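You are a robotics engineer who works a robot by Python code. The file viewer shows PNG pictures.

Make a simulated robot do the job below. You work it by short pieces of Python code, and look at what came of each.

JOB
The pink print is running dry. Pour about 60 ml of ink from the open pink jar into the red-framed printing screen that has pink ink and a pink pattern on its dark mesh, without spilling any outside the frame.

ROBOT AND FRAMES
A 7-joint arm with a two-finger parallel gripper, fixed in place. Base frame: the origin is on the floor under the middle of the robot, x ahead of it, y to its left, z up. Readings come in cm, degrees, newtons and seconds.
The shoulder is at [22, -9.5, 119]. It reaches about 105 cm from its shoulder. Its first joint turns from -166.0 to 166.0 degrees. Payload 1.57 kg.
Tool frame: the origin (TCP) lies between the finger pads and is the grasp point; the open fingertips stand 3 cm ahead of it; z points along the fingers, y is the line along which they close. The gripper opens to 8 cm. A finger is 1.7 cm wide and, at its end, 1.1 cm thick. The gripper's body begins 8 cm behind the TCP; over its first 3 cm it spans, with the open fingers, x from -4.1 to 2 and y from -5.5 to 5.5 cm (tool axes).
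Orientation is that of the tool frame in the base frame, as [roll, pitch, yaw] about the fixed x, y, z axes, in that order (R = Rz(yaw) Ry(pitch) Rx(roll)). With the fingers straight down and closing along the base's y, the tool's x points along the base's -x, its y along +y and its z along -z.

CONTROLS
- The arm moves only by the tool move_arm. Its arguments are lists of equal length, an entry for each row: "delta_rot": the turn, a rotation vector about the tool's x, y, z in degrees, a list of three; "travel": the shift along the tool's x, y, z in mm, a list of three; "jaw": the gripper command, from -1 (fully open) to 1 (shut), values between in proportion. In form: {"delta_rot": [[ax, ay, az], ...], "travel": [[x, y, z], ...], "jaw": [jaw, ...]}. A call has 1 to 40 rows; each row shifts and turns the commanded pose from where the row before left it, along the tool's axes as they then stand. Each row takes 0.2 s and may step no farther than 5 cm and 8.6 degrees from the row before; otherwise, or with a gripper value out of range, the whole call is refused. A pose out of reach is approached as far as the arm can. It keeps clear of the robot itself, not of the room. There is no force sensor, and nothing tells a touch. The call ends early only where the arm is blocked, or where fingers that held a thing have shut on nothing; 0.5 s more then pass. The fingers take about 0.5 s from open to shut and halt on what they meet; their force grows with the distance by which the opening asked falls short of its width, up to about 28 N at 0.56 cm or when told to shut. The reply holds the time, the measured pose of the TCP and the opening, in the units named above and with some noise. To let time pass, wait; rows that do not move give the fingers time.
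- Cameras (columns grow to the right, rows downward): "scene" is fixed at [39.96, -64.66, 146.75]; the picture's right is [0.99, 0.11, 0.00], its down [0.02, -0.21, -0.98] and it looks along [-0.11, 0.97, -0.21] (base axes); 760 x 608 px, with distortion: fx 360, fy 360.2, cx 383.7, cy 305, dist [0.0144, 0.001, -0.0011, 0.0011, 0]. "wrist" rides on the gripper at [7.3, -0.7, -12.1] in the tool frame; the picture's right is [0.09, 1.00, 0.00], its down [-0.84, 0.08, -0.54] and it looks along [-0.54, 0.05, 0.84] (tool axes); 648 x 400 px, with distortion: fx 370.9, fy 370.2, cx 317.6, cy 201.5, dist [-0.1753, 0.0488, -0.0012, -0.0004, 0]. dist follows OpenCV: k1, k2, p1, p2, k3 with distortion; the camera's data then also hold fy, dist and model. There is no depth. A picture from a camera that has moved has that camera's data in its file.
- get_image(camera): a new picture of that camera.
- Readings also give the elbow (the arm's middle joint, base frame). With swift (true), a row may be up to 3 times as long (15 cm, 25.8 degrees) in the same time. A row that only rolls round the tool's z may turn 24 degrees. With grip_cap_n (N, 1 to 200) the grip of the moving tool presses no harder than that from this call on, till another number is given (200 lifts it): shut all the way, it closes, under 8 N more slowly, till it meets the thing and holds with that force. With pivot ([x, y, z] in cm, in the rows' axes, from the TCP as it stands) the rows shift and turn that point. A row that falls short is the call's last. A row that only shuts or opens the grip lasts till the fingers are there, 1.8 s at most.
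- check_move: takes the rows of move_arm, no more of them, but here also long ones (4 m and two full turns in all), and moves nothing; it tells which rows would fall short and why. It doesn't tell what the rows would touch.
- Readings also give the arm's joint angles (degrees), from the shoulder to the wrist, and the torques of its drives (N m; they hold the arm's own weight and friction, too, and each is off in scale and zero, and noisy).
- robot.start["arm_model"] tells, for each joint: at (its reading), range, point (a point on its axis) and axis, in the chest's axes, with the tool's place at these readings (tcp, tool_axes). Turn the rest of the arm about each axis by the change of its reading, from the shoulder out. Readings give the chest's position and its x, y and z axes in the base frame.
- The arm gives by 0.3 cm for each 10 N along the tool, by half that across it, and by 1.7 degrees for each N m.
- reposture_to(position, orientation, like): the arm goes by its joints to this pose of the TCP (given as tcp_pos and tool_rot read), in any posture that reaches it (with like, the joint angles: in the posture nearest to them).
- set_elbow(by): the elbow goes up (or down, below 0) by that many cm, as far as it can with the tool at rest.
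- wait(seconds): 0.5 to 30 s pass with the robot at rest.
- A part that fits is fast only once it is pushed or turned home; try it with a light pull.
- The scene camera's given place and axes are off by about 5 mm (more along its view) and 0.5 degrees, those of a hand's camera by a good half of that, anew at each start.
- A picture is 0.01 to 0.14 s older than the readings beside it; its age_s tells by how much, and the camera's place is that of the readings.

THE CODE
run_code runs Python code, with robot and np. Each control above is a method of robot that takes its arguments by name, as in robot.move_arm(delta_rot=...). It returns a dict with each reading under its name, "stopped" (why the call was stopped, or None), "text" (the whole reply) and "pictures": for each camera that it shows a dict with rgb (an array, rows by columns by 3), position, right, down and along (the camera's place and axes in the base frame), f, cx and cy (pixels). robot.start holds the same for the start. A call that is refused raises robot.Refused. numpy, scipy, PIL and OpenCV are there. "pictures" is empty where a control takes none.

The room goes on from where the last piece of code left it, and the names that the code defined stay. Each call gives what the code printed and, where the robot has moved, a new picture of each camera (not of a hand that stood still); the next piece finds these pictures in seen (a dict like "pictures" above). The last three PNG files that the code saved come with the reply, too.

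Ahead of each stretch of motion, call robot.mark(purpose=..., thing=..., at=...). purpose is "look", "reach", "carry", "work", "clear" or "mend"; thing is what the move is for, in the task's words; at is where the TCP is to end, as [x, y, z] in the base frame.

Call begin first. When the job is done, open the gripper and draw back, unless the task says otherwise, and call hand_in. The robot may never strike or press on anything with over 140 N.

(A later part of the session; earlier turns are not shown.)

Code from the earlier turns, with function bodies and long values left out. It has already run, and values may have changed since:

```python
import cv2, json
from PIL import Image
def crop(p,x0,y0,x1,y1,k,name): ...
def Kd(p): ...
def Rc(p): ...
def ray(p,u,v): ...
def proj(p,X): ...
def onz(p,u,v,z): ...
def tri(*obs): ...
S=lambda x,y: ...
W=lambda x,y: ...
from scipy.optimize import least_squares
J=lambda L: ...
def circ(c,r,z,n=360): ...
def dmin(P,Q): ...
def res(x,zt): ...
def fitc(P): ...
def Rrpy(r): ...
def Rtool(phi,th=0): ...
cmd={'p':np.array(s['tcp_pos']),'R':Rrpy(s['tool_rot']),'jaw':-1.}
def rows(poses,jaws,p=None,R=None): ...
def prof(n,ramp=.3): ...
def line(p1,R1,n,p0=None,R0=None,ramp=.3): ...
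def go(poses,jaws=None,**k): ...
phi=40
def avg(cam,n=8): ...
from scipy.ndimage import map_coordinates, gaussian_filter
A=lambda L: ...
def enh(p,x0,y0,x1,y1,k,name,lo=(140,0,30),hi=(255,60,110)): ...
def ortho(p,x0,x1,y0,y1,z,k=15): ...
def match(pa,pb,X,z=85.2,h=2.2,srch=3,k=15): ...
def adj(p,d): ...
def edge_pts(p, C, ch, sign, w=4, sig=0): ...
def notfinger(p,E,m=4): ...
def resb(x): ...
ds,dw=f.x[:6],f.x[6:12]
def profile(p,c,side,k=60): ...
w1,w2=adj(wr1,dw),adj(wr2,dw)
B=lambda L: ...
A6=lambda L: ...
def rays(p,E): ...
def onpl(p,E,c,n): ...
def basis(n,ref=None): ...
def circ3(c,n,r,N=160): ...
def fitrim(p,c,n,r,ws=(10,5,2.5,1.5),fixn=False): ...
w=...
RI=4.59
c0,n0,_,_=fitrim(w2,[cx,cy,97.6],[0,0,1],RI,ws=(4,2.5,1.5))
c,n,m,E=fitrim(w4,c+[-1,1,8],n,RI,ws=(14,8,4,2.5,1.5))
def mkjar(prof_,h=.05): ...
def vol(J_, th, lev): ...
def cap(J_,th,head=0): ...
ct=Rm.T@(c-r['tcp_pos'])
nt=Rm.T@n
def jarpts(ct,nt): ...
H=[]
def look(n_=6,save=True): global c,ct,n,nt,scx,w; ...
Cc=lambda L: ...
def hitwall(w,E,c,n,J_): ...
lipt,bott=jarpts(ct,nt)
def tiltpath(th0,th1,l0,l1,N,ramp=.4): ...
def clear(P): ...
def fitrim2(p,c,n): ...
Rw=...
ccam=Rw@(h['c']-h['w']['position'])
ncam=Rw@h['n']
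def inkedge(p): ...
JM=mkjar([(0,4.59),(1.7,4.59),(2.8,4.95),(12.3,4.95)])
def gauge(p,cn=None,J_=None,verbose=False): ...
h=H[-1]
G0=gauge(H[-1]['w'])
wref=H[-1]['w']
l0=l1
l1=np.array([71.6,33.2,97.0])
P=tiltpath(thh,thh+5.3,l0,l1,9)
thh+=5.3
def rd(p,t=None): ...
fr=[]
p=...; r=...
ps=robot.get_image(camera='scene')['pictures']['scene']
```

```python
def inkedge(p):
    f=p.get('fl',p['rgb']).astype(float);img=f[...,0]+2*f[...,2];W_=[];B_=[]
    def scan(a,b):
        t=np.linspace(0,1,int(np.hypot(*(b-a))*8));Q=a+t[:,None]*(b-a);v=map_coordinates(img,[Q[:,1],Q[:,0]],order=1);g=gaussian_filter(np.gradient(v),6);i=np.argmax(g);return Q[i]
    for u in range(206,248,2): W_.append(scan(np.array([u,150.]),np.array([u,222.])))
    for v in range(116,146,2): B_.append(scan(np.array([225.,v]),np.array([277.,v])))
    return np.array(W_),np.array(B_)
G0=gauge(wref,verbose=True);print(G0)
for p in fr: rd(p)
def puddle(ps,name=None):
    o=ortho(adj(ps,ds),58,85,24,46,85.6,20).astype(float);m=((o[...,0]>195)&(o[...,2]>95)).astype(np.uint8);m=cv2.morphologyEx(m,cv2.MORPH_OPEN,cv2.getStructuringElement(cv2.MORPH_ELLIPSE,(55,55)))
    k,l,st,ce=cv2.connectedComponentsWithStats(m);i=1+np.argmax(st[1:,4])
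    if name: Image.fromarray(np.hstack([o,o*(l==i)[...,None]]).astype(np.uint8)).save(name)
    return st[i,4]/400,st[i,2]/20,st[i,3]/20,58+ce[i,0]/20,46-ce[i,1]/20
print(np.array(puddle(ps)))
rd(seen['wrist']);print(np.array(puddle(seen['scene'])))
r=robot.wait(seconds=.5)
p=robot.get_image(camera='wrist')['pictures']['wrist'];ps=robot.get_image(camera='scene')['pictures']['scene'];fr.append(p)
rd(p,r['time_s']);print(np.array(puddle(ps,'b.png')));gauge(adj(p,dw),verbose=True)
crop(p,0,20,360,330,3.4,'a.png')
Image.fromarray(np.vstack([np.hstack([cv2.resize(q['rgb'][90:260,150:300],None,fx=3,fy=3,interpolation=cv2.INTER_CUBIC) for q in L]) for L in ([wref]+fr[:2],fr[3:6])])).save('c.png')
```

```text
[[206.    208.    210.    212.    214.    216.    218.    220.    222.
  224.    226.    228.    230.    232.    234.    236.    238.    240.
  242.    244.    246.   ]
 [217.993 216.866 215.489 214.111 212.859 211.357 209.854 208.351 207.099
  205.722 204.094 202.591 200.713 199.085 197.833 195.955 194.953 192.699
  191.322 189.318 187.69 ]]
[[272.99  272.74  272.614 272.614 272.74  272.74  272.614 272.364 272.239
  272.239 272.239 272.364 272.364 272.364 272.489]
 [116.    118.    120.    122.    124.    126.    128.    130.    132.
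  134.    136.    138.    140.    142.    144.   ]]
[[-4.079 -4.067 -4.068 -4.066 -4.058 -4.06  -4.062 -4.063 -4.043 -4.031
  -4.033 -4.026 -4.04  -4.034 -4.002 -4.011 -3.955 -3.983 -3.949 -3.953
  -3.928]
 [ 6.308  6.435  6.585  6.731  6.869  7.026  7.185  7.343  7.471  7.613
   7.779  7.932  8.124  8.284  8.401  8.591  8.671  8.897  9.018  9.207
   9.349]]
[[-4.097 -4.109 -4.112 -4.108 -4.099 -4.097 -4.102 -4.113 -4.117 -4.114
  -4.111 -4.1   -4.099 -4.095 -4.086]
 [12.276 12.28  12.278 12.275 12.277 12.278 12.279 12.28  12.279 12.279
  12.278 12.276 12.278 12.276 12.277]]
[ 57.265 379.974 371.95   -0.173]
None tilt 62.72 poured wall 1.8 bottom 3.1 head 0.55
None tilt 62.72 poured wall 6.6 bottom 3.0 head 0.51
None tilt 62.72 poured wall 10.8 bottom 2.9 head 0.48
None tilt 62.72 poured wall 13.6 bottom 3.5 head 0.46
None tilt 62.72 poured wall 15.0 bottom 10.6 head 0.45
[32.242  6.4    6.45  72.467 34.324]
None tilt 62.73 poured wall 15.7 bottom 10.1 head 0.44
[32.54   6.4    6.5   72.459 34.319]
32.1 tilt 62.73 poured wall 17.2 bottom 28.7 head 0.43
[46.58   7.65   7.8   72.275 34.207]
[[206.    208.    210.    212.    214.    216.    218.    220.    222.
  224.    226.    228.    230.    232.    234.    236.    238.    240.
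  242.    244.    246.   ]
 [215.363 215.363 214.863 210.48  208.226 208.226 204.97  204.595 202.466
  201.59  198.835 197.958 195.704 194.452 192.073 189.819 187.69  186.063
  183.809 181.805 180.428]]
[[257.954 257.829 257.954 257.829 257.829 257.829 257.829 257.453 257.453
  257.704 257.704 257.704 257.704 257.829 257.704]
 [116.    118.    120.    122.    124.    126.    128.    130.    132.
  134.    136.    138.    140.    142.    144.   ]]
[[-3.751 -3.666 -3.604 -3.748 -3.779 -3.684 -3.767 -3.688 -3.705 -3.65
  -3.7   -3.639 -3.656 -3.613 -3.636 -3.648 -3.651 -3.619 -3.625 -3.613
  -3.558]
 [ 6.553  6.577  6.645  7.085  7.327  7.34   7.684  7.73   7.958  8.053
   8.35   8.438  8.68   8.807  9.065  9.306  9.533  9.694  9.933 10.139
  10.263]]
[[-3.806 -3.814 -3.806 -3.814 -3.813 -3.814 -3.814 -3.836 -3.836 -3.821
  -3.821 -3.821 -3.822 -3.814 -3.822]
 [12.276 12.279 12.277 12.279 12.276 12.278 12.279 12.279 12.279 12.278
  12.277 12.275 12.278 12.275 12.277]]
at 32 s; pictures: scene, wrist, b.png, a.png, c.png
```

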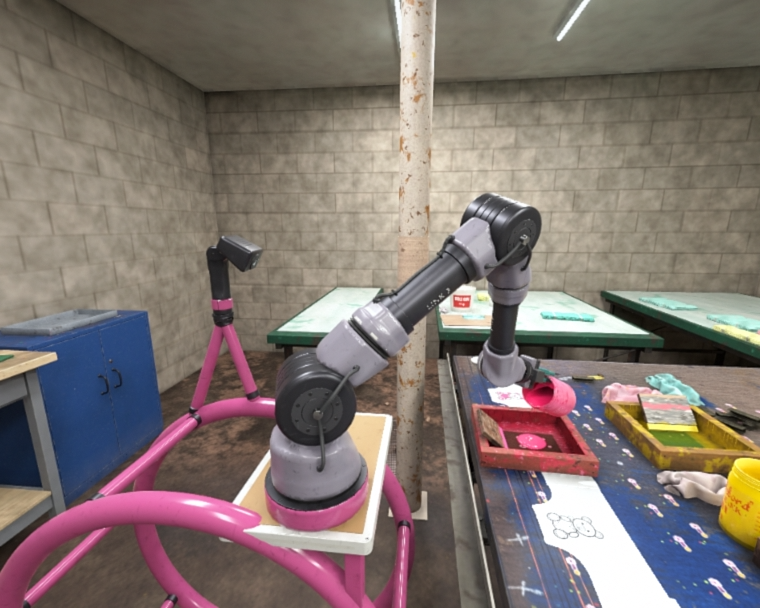

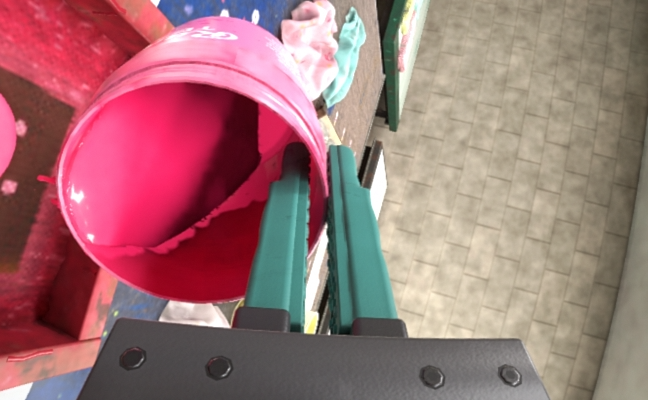

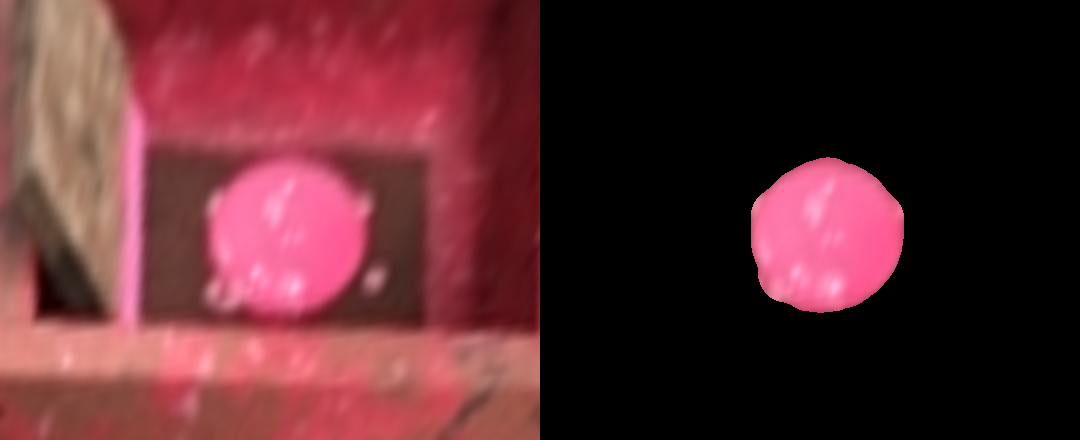

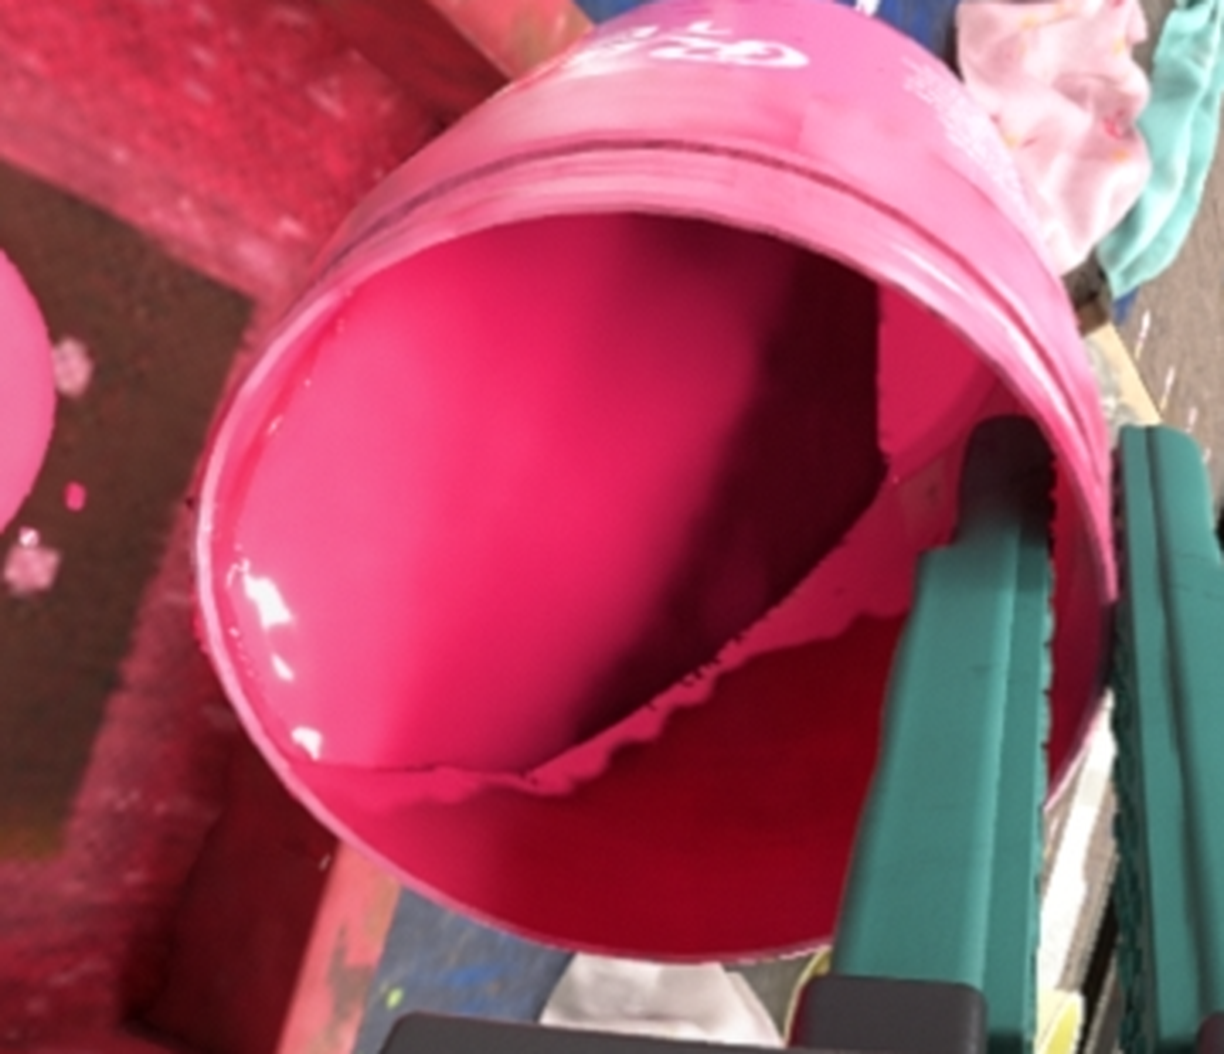

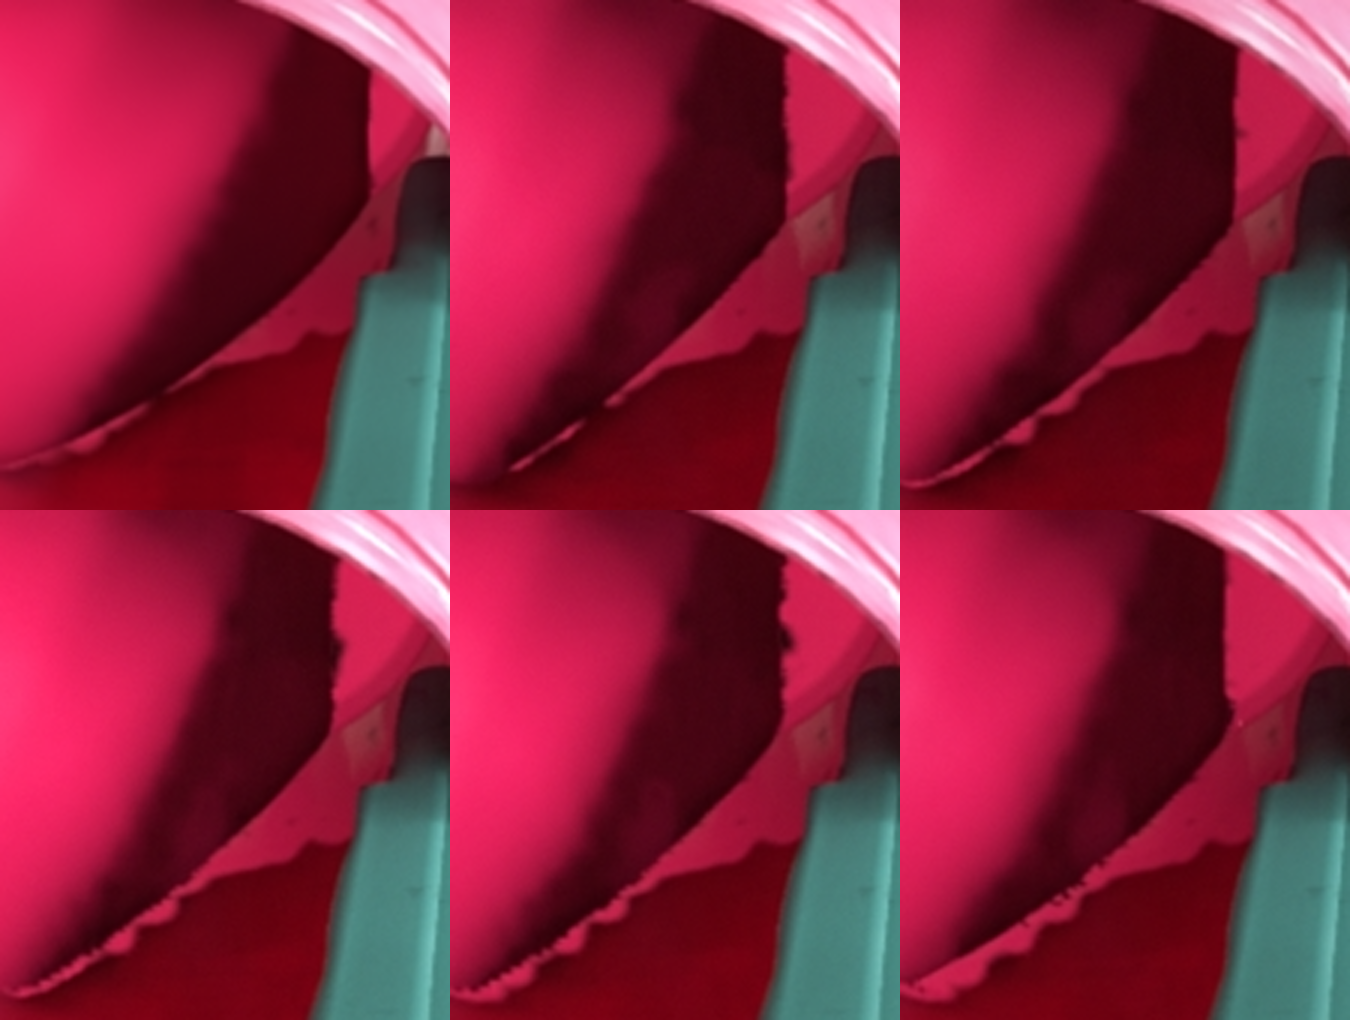

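```python
D=[(t,q,None) for t,q in zip((22.8,24,25.1,26.3,27.5),fr)]+[(32.1,fr[5],ps)]
def snap():
    p=robot.get_image(camera='wrist')['pictures']['wrist'];ps=robot.get_image(camera='scene')['pictures']['scene'];D.append((r['time_s'],p,ps));return p,ps
def inkedge(p):
    f=p.get('fl',p['rgb']).astype(float);img=f[...,0]+2*f[...,2];W_=[];B_=[]
    def scan(a,b):
        t=np.linspace(0,1,int(np.hypot(*(b-a))*8));Q=a+t[:,None]*(b-a);v=map_coordinates(img,[Q[:,1],Q[:,0]],order=1);g=gaussian_filter(np.gradient(v),6);i=np.argmax(g);return Q[i]
    for u in range(164,244,3): W_.append(scan(np.array([u,150.]),np.array([u,250.])))
    for v in range(116,146,3): B_.append(scan(np.array([225.,v]),np.array([277.,v])))
    return np.array(W_),np.array(B_)
G0=gauge(wref)
l0=l1;l1=np.array([71.6,33.2,96.6]);P=tiltpath(thh,thh+2.4,l0,l1,4);thh+=2.4
robot.mark(purpose='work',thing='pour ink from the pink jar into the red-framed screen',at=P[-1][0].tolist())
r=go(P)
for i in range(4):
    p,ps=snap();a,b=rd(p,r['time_s']);print('   ',np.array(puddle(ps,'b.png')))
    if i==3 or (a+b)/2>43: break
    r=robot.wait(seconds=.7)
crop(p,0,20,360,330,3.4,'a.png');crop(ps,460,340,620,485,7,'c.png')
print(G0)
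for t,q,_ in D[:6]: rd(q,t)
```

```text
time_s: 33.7
tcp_pos: [74.98, 36.55, 104.65]
tool_rot: [107.6, 0.0, 130.1]
opening: 0.72
joint angles: [-20.9, 47.9, 25.4, 118.2, 23.0, -65.8, 87.0]
joint torques: [-1.49, -28.24, 6.43, -6.96, -0.5, -1.82, 0.01]
elbow: [53.8, 4.36, 145.43]
joints allow a turn about the tool's z of: [180.0, -360.0]
chest position: [22.15, -0.04, 118.97]
chest axes: [[1.0, 0.0, -0.0011], [0.0, 1.0, -0.0003], [0.0011, 0.0003, 1.0]]
err [-0.208 -0.011  0.013] [-0.     0.095 -0.03 ]
33.7 tilt 64.89 poured wall 22.9 bottom 26.0 head 0.64
    [52.553  8.15   8.4   72.302 34.209]
34.9 tilt 64.90 poured wall 29.9 bottom 34.3 head 0.59
    [73.705  8.9   12.7   72.244 33.668]
36.1 tilt 64.90 poured wall 46.7 bottom 48.4 head 0.44
    [89.28   9.6   12.75  72.207 33.318]
[ 57.265 376.885 371.486  -0.199]
22.8 tilt 62.72 poured wall 1.0 bottom 2.2 head 0.54
24 tilt 62.72 poured wall 7.4 bottom 2.5 head 0.48
25.1 tilt 62.72 poured wall 11.4 bottom 2.8 head 0.45
26.3 tilt 62.72 poured wall 11.4 bottom 3.8 head 0.45
27.5 tilt 62.72 poured wall 12.3 bottom 10.2 head 0.44
32.1 tilt 62.73 poured wall 27.0 bottom 28.2 head 0.32
at 36 s; pictures: scene, wrist, b.png, a.png, c.png
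```

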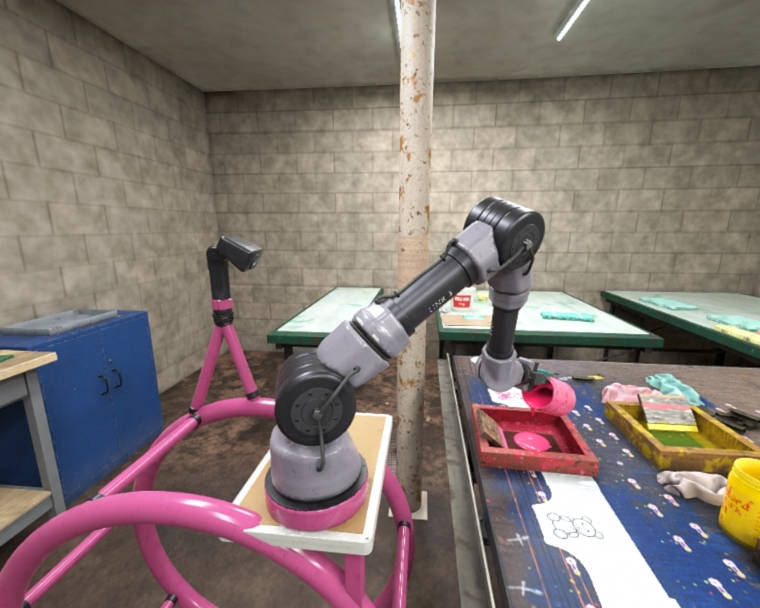

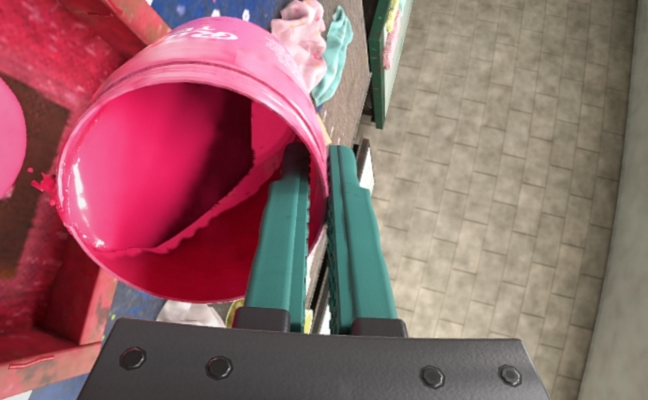

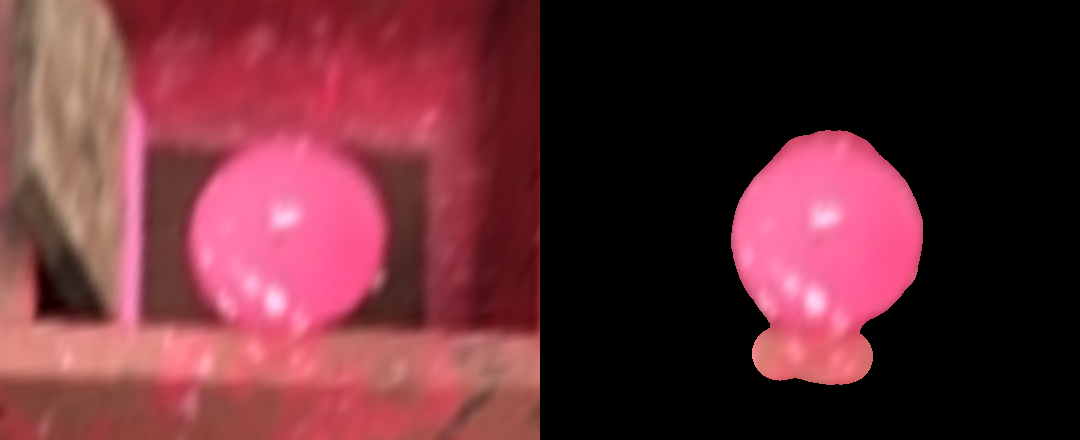

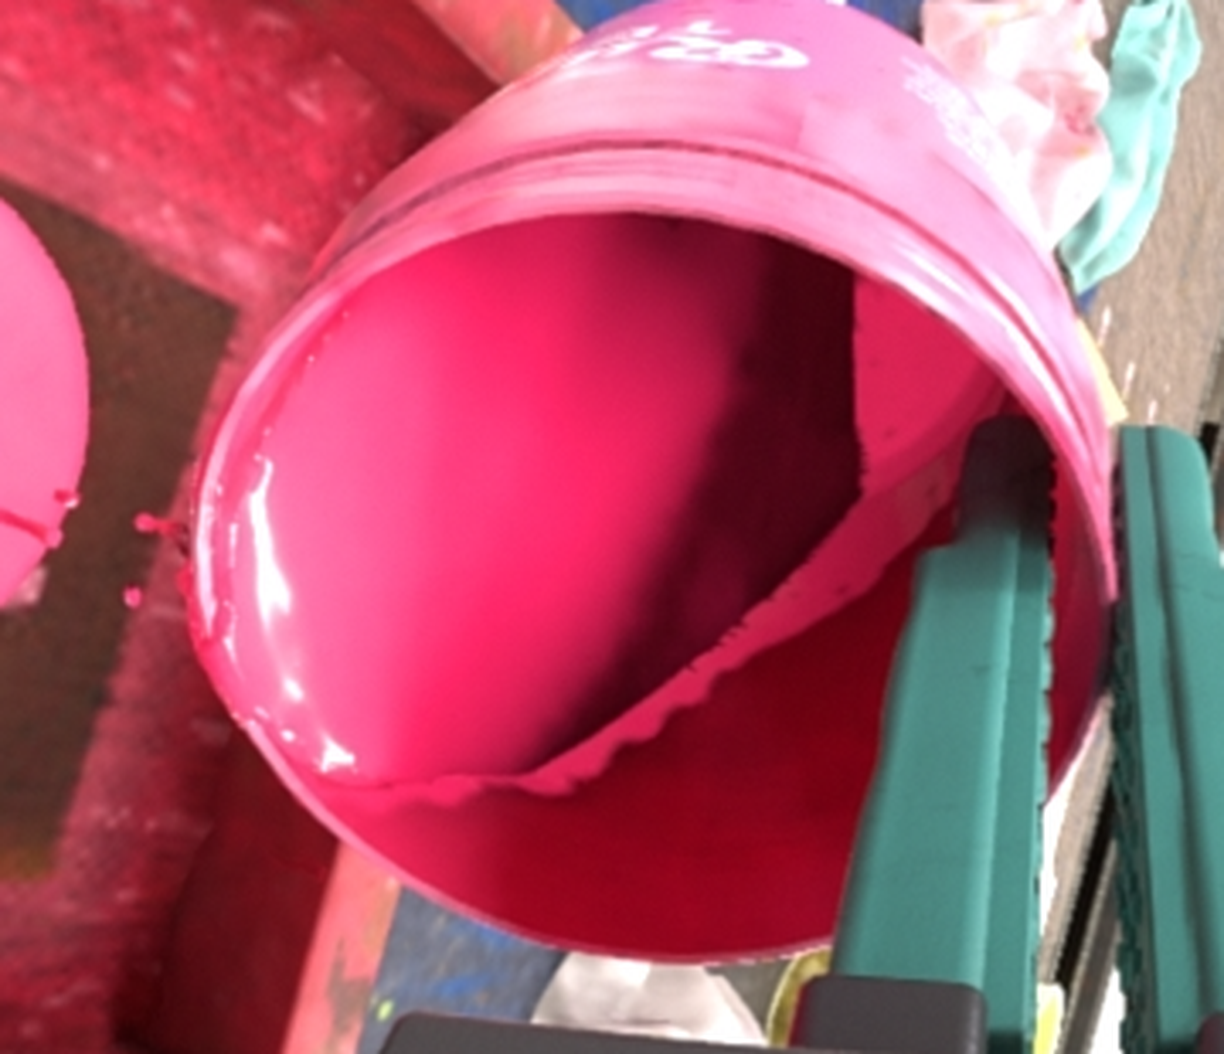

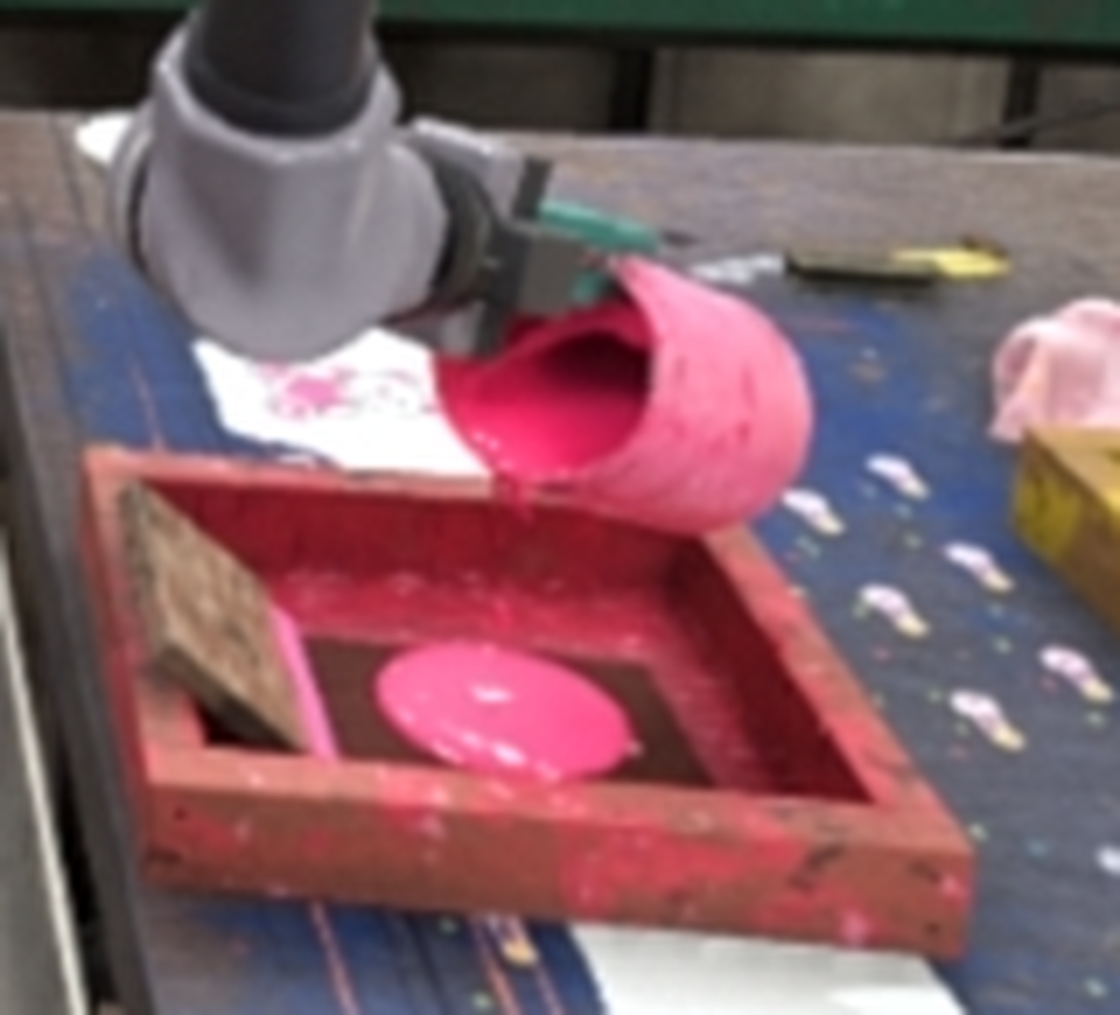

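```python
def diam(ps):
    o=ortho(adj(ps,ds),65.5,80.5,33.6,34.8,85.6,10)[...,0].astype(float).mean(0);m=np.where(o>172)[0];i,j=m[0],m[-1]
    a=i-(o[i]-172)/(o[i]-o[i-1]) if i>0 else 0;b=j+(o[j]-172)/(o[j]-o[j+1]) if j<len(o)-1 else j
    d=(b-a)/10;return round(d,2),round(np.pi*d*d/4,1)
for i in range(4):
    r=robot.wait(seconds=.5);p,ps=snap();a,b=rd(p,r['time_s']);print('   ',diam(ps))
    if (a+b)/2>60: break
print([(t,diam(q)) for t,_,q in D if q is not None])
```

```text
40.7 tilt 64.91 poured wall 52.5 bottom 51.3 head 0.40
    (np.float64(11.31), np.float64(100.5))
41.5 tilt 64.91 poured wall 55.0 bottom 51.8 head 0.37
    (np.float64(11.5), np.float64(103.9))
42.4 tilt 64.91 poured wall 56.3 bottom 53.4 head 0.36
    (np.float64(11.65), np.float64(106.6))
43.2 tilt 64.91 poured wall 55.1 bottom 53.7 head 0.37
    (np.float64(11.78), np.float64(109.0))
[(32.1, (np.float64(7.84), np.float64(48.3))), (33.7, (np.float64(8.35), np.float64(54.7))), (34.9, (np.float64(9.09), np.float64(64.8))), (36.1, (np.float64(9.79), np.float64(75.3))), (40.7, (np.float64(11.31), np.float64(100.5))), (41.5, (np.float64(11.5), np.float64(103.9))), (42.4, (np.float64(11.65), np.float64(106.6))), (43.2, (np.float64(11.78), np.float64(109.0)))]
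at 43 s; pictures: scene, wrist
```

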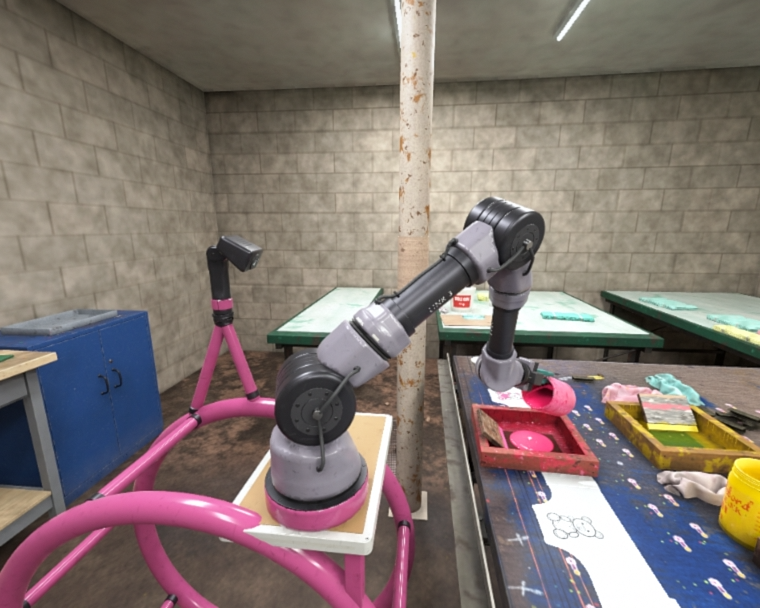

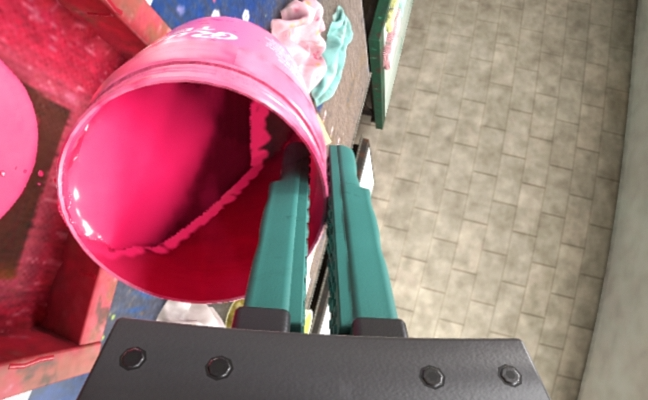

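```python
l0=l1;l1=np.array([71.6,33.2,97.7]);P=tiltpath(thh,64.7,l0,l1,5);thh=64.7
robot.mark(purpose='work',thing='stop the pour from the pink jar',at=P[-1][0].tolist())
r=go(P);p,ps=snap();rd(p,r['time_s']);print(diam(ps))
r=robot.wait(seconds=1.5);p,ps=snap();rd(p,r['time_s']);print(diam(ps))
look();g=gauge(w,verbose=True);print(g,G0-g);p,ps=snap();print(diam(ps))
```

```text
time_s: 45.2
tcp_pos: [75.7, 37.3, 104.97]
tool_rot: [115.4, -0.1, 130.1]
opening: 0.74
joint angles: [-22.5, 44.5, 23.9, 115.2, 23.3, -50.3, 80.8]
joint torques: [-0.37, -27.1, 5.53, -7.18, -0.5, -1.67, 0.11]
elbow: [51.66, 4.65, 147.58]
joints allow a turn about the tool's z of: [180.0, -360.0]
chest position: [22.15, -0.04, 118.97]
chest axes: [[1.0, 0.0, -0.0011], [0.0, 1.0, -0.0003], [0.0011, 0.0003, 1.0]]
err [-0.279  0.076 -0.037] [0.1   0.133 0.048]
45.2 tilt 57.21 poured wall 60.9 bottom 66.3 head -0.74
(np.float64(12.15), np.float64(115.9))
47.0 tilt 57.24 poured wall 58.3 bottom 64.1 head -0.71
(np.float64(11.94), np.float64(112.1))
tilt 57.75 az 40.7 in-hand [-0.347 -4.506 -2.055] [-0.47   6.834] fit 0.0103 97 lip [71.165 33.001 97.909] corner [78.995 39.74  90.669]
[[164.    167.    170.    173.    176.    179.    182.    185.    188.
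  191.    194.    197.    200.    203.    206.    209.    212.    215.
  218.    221.    224.    227.    230.    233.    236.    239.    242.   ]
 [229.599 228.473 227.347 225.97  224.969 223.717 222.716 221.339 219.962
  218.461 216.959 215.332 213.705 211.827 210.2   208.698 206.446 204.318
  203.317 200.313 198.686 197.184 194.431 191.677 189.549 187.297 184.043]]
[[262.465 262.34  262.465 262.716 262.59  262.59  262.34  262.465 262.716
  262.716]
 [116.    119.    122.    125.    128.    131.    134.    137.    140.
  143.   ]]
[[-4.596 -4.603 -4.606 -4.619 -4.606 -4.606 -4.587 -4.588 -4.584 -4.584
  -4.579 -4.579 -4.575 -4.58  -4.569 -4.545 -4.563 -4.571 -4.499 -4.554
  -4.512 -4.457 -4.482 -4.503 -4.472 -4.443 -4.481]
 [ 4.372  4.551  4.728  4.923  5.085  5.269  5.429  5.621  5.81   6.009
   6.206  6.413  6.618  6.843  7.045  7.231  7.489  7.735  7.859  8.189
   8.369  8.531  8.829  9.124  9.34   9.562  9.904]]
[[-4.678 -4.684 -4.675 -4.662 -4.666 -4.665 -4.678 -4.671 -4.655 -4.654]
 [12.278 12.278 12.277 12.279 12.276 12.276 12.276 12.278 12.276 12.276]]
[ 57.239 318.089 307.765  -0.715] [ 0.026 58.796 63.721  0.516]
(np.float64(11.97), np.float64(112.6))
at 52 s; pictures: scene, wrist, a.png, b.png, c.png
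```

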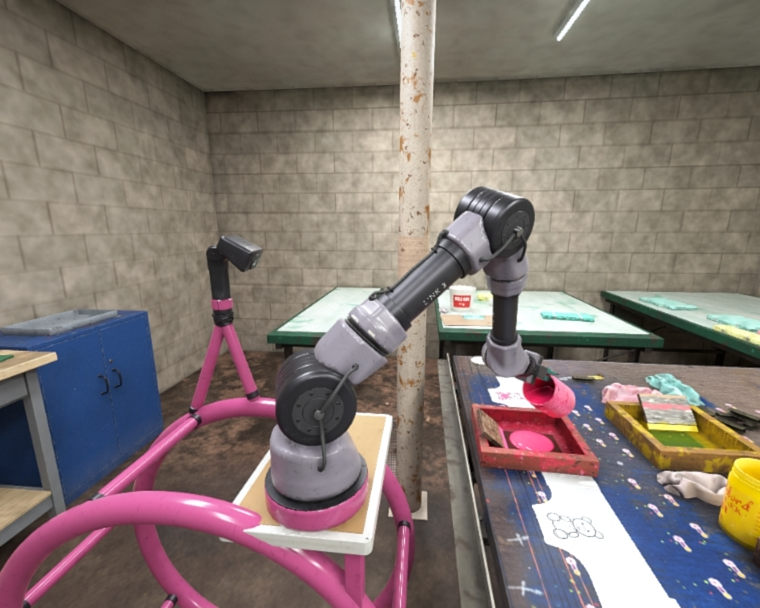

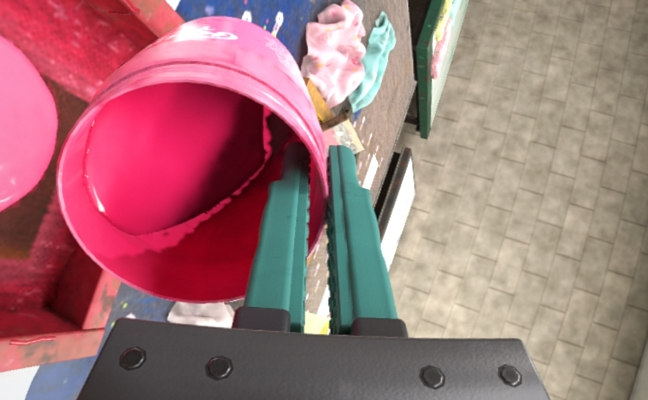

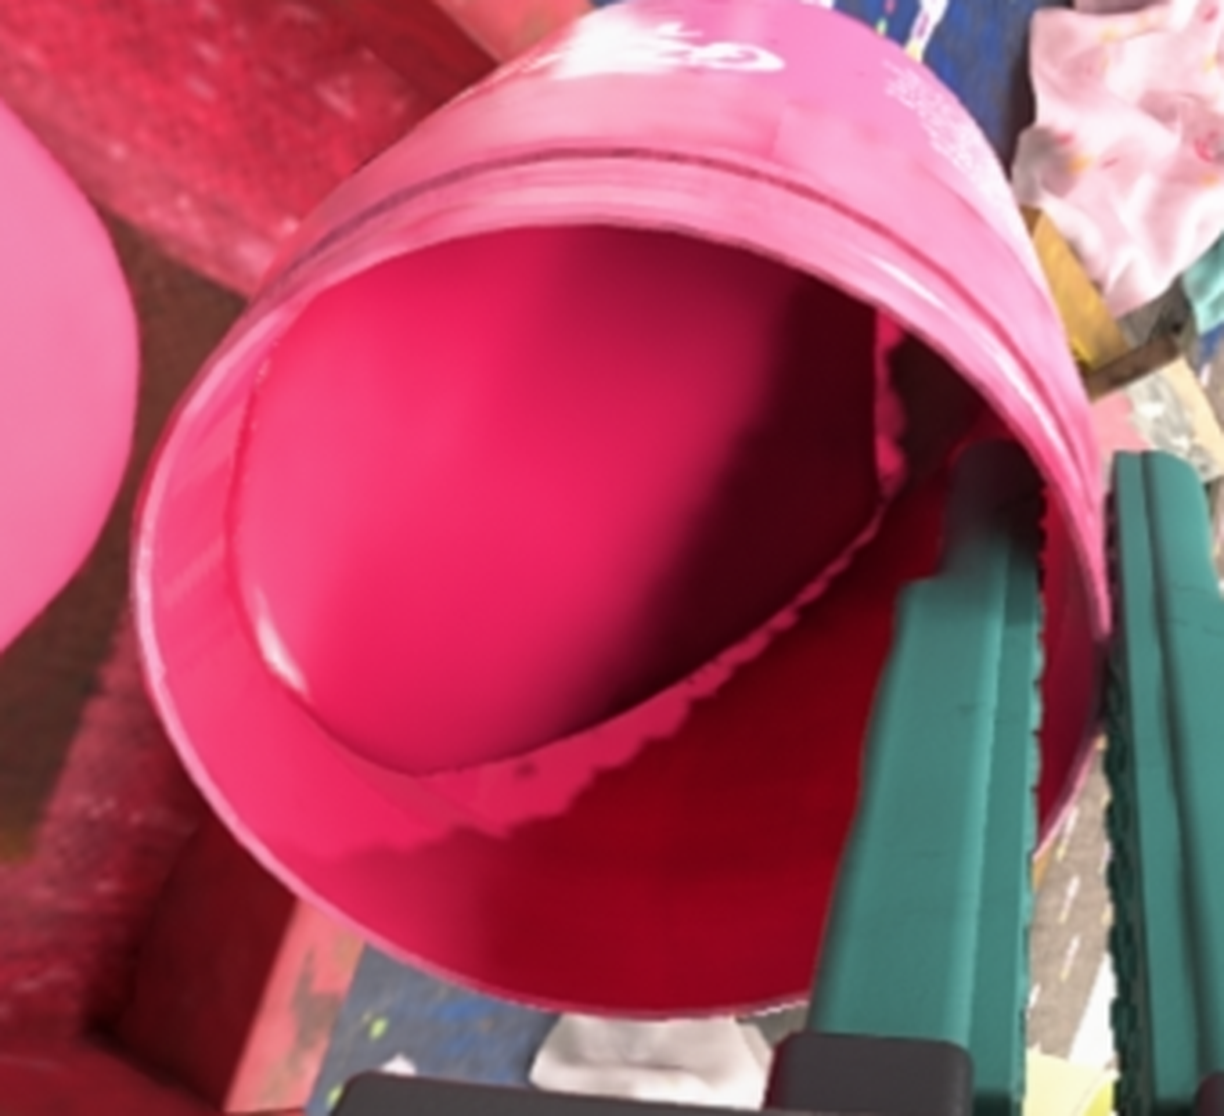

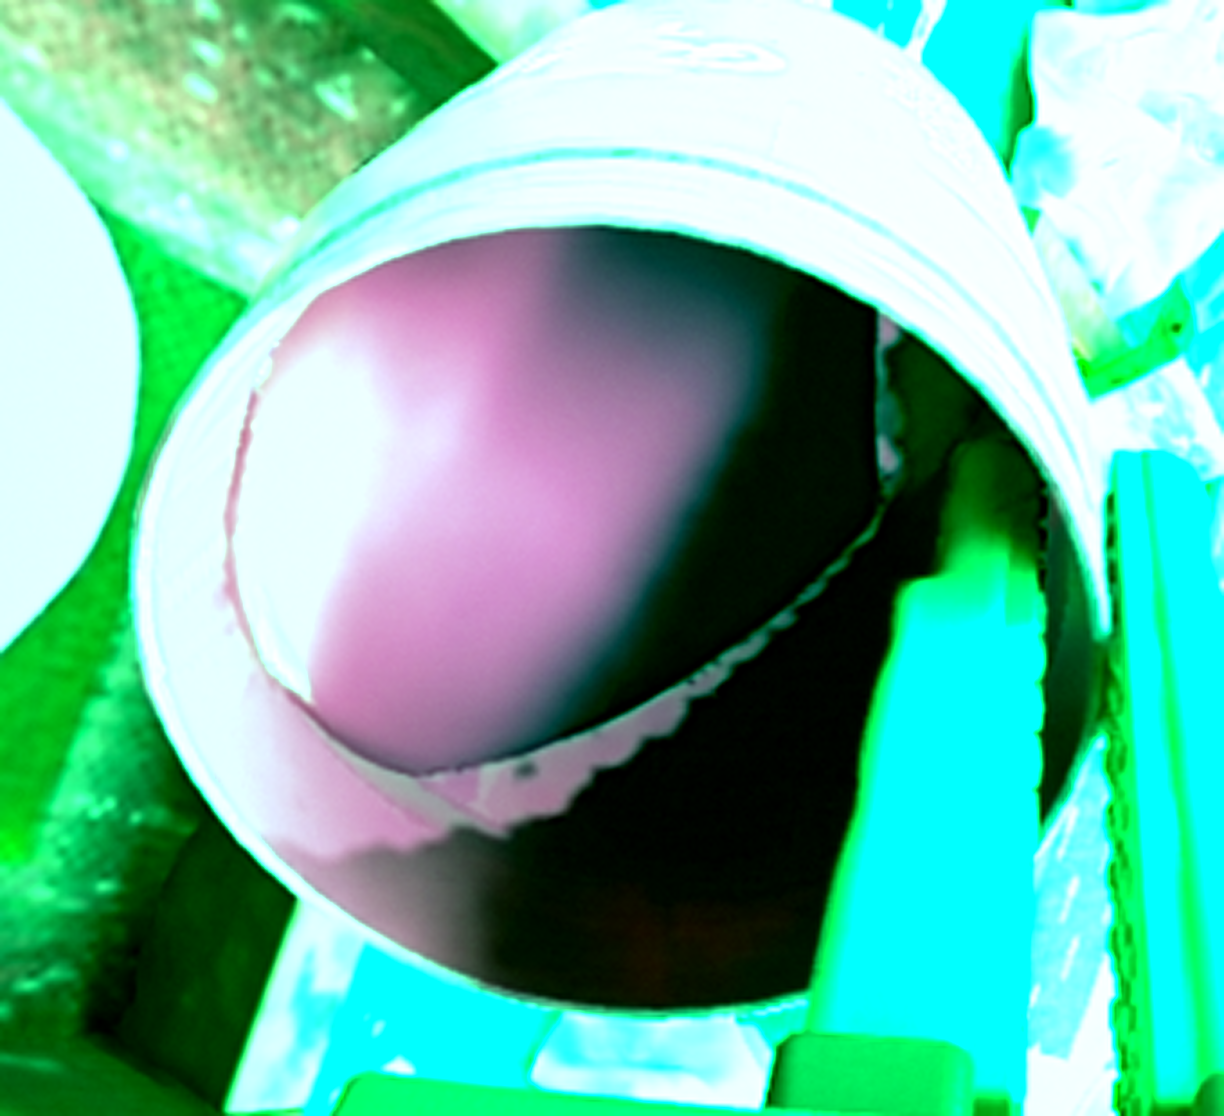

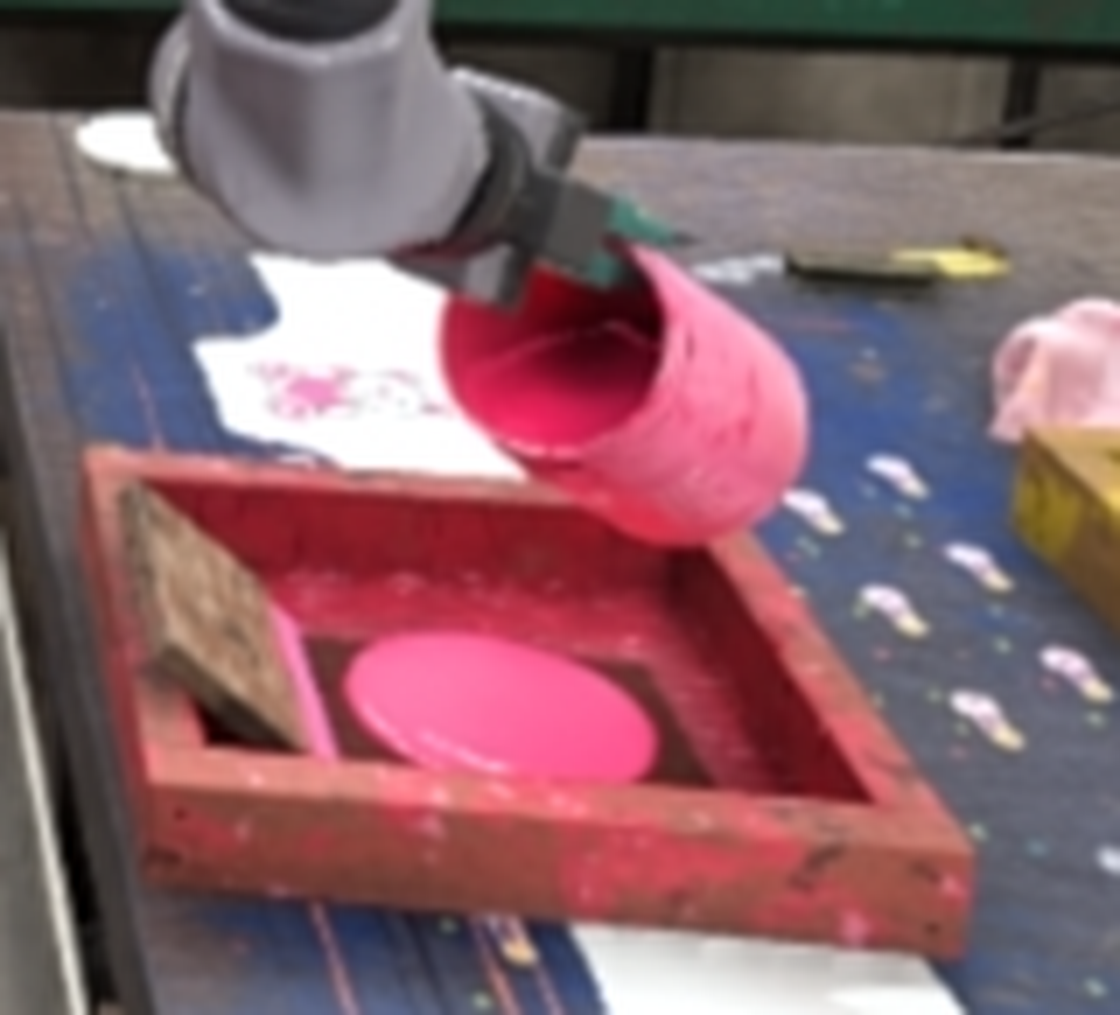

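```python
ct=np.array([-.27,-4.49,-1.64]);nt=np.array([.005,np.sin(np.radians(7.6)),-np.cos(np.radians(7.6))]);nt/=np.linalg.norm(nt)
lipt,bott=jarpts(ct,nt)
thE=6.5;RE=Rtool(phi,thE);pE=c0+[0,0,1.6]-RE@ct+[.17,0,0];p0=cmd['p']
B0,B1,B2,B3=p0,p0+[2,1,7],pE+[0,0,15],pE
uu=np.linspace(0,1,400)[:,None];Cv=(1-uu)**3*B0+3*uu*(1-uu)**2*B1+3*uu**2*(1-uu)*B2+uu**3*B3
sl=np.r_[0,np.cumsum(np.linalg.norm(np.diff(Cv,axis=0),axis=1))];sl/=sl[-1]
N=30;us=prof(N,.4);ut=np.r_[prof(23,.35),np.ones(7)]
P=[(np.array([np.interp(u,sl,Cv[:,k]) for k in range(3)]),Rtool(phi,thh+(thE-thh)*v)) for u,v in zip(us,ut)]
cl=[]
for p_,R_ in P:
    X=p_+bott@R_.T;m=(X[:,0]<86)&(X[:,1]>20);cl.append((X[:,2].min(),X[m,2].min() if m.any() else 99,X[:,0].max()))
cl=np.array(cl);print(cl.T.round(1),pE);ck=robot.check_move(**rows(P,[1]*N))['text'];print(ck)
if cl[:,1].min()>90.3 and cl[5:,1].min()>91 and 'every row' in ck:
    robot.mark(purpose='carry',thing='open pink jar',at=pE.tolist())
    r=go(P);look(save=False);crop(scx,600,380,760,545,6,'c.png')
```

```text
[[90.5 90.8 91.2 91.7 92.3 92.8 93.3 93.8 94.2 94.6 94.9 95.2 95.4 95.6
  95.7 95.7 95.7 95.5 95.2 94.7 93.9 92.8 91.6 90.4 89.3 88.3 87.5 86.9
  86.6 86.4]
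 [90.5 90.8 91.2 91.7 92.3 92.8 93.3 93.8 94.2 94.6 94.9 95.2 95.4 95.6
  95.7 95.9 96.  95.9 99.  99.  99.  99.  99.  99.  99.  99.  99.  99.
  99.  99. ]
 [85.7 85.7 85.8 85.9 86.2 86.6 87.1 87.6 88.2 88.8 89.5 90.1 90.7 91.3
  91.9 92.5 93.  93.6 94.2 94.8 95.3 95.9 96.4 96.8 97.  97.1 97.2 97.2
  97.2 97.2]] [95.579 12.919 98.011]
every row is in reach
time_s: 62.7
tcp_pos: [95.41, 12.92, 97.97]
tool_rot: [173.2, 0.1, 130.3]
opening: 0.7
joint angles: [-20.3, 59.6, -8.2, 62.7, -4.2, 61.1, 42.8]
joint torques: [-0.78, -36.6, -0.99, -10.3, 0.2, -0.13, 0.02]
elbow: [59.22, 3.42, 137.47]
joints allow a turn about the tool's z of: [170.0, -240.0]
chest position: [22.18, -0.07, 118.96]
chest axes: [[1.0, 0.0, -0.0014], [0.0, 1.0, 0.0], [0.0014, 0.0, 1.0]]
err [-0.169  0.001 -0.041] [-0.3   -0.065 -0.31 ]
tilt 1.01 az -117.3 in-hand [-0.312 -4.438 -1.805] [0.284 7.709] fit 0.0038 135 lip [94.194 13.772 99.157] corner [94.372 14.116 86.548]
at 63 s; pictures: scene, wrist, c.png
```

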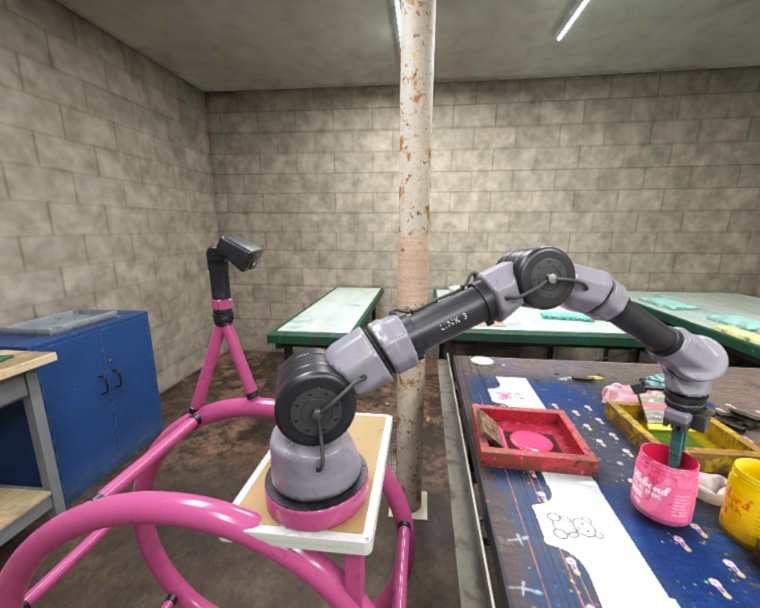

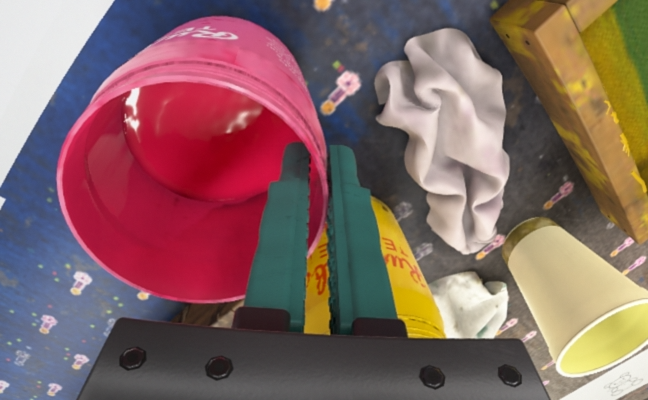

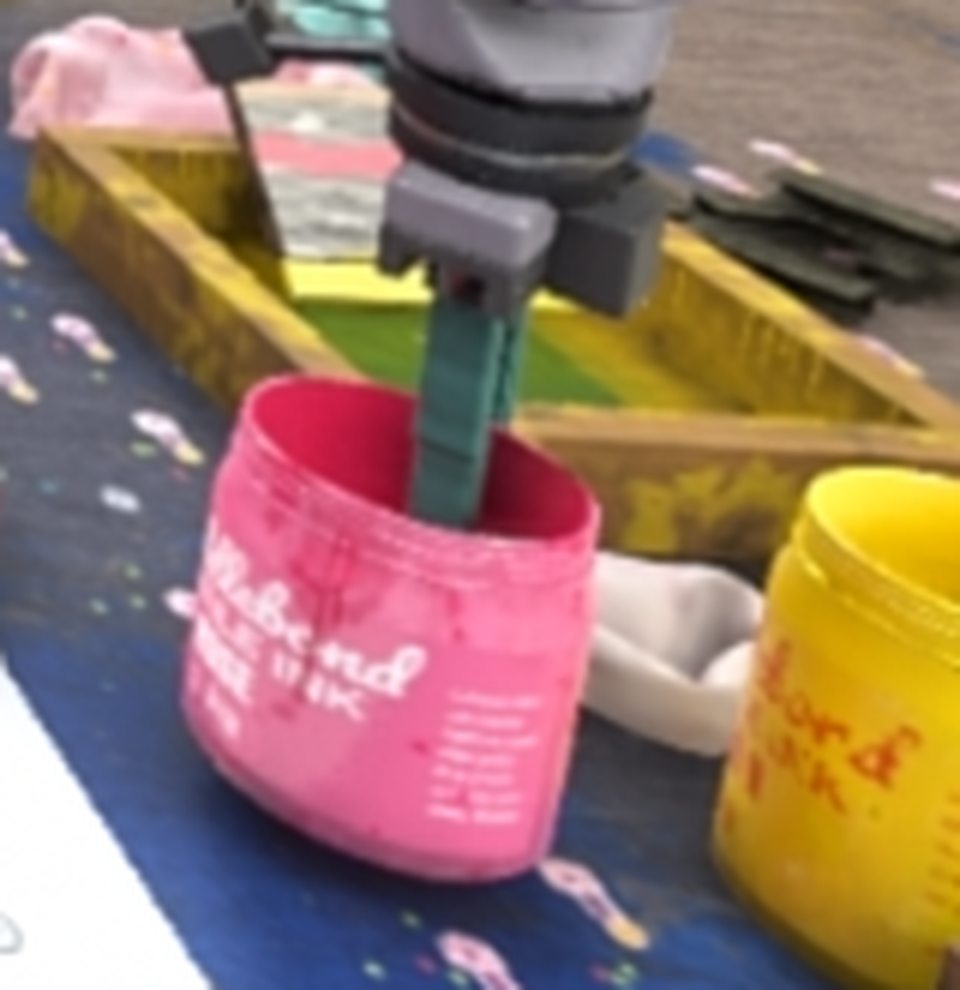

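```python
print(c)
R2=Rtool(phi,thE+.7);p2=cmd['p']+cmd['R']@ct-R2@ct+[0,0,97.5-c[2]-.08]
robot.mark(purpose='carry',thing='open pink jar',at=p2.tolist())
r=go(line(p2,R2,6,ramp=.5));look(save=False);print(c);crop(scx,600,380,760,545,6,'c.png')
```

```text
[92.087  9.695 99.238]
time_s: 64.5
tcp_pos: [95.43, 13.01, 96.58]
tool_rot: [173.1, 0.1, 130.2]
opening: 0.71
joint angles: [-20.1, 60.6, -7.9, 63.1, -3.4, 59.1, 43.2]
joint torques: [-1.36, -34.11, -1.0, -9.45, 0.17, -0.23, -0.02]
elbow: [59.63, 3.67, 136.76]
joints allow a turn about the tool's z of: [170.0, -240.0]
chest position: [22.17, -0.07, 118.96]
chest axes: [[1.0, 0.0, -0.0013], [0.0, 1.0, 0.0], [0.0013, 0.0, 1.0]]
err [-0.161  0.081  0.331] [ 0.3   -0.075 -0.211]
tilt 0.61 az -117.9 in-hand [-0.271 -4.528 -1.642] [0.126 7.442] fit 0.0035 132 lip [94.17  13.831 97.618] corner [94.393 14.252 85.012]
[92.02   9.776 97.666]
at 65 s; pictures: scene, wrist, c.png
```

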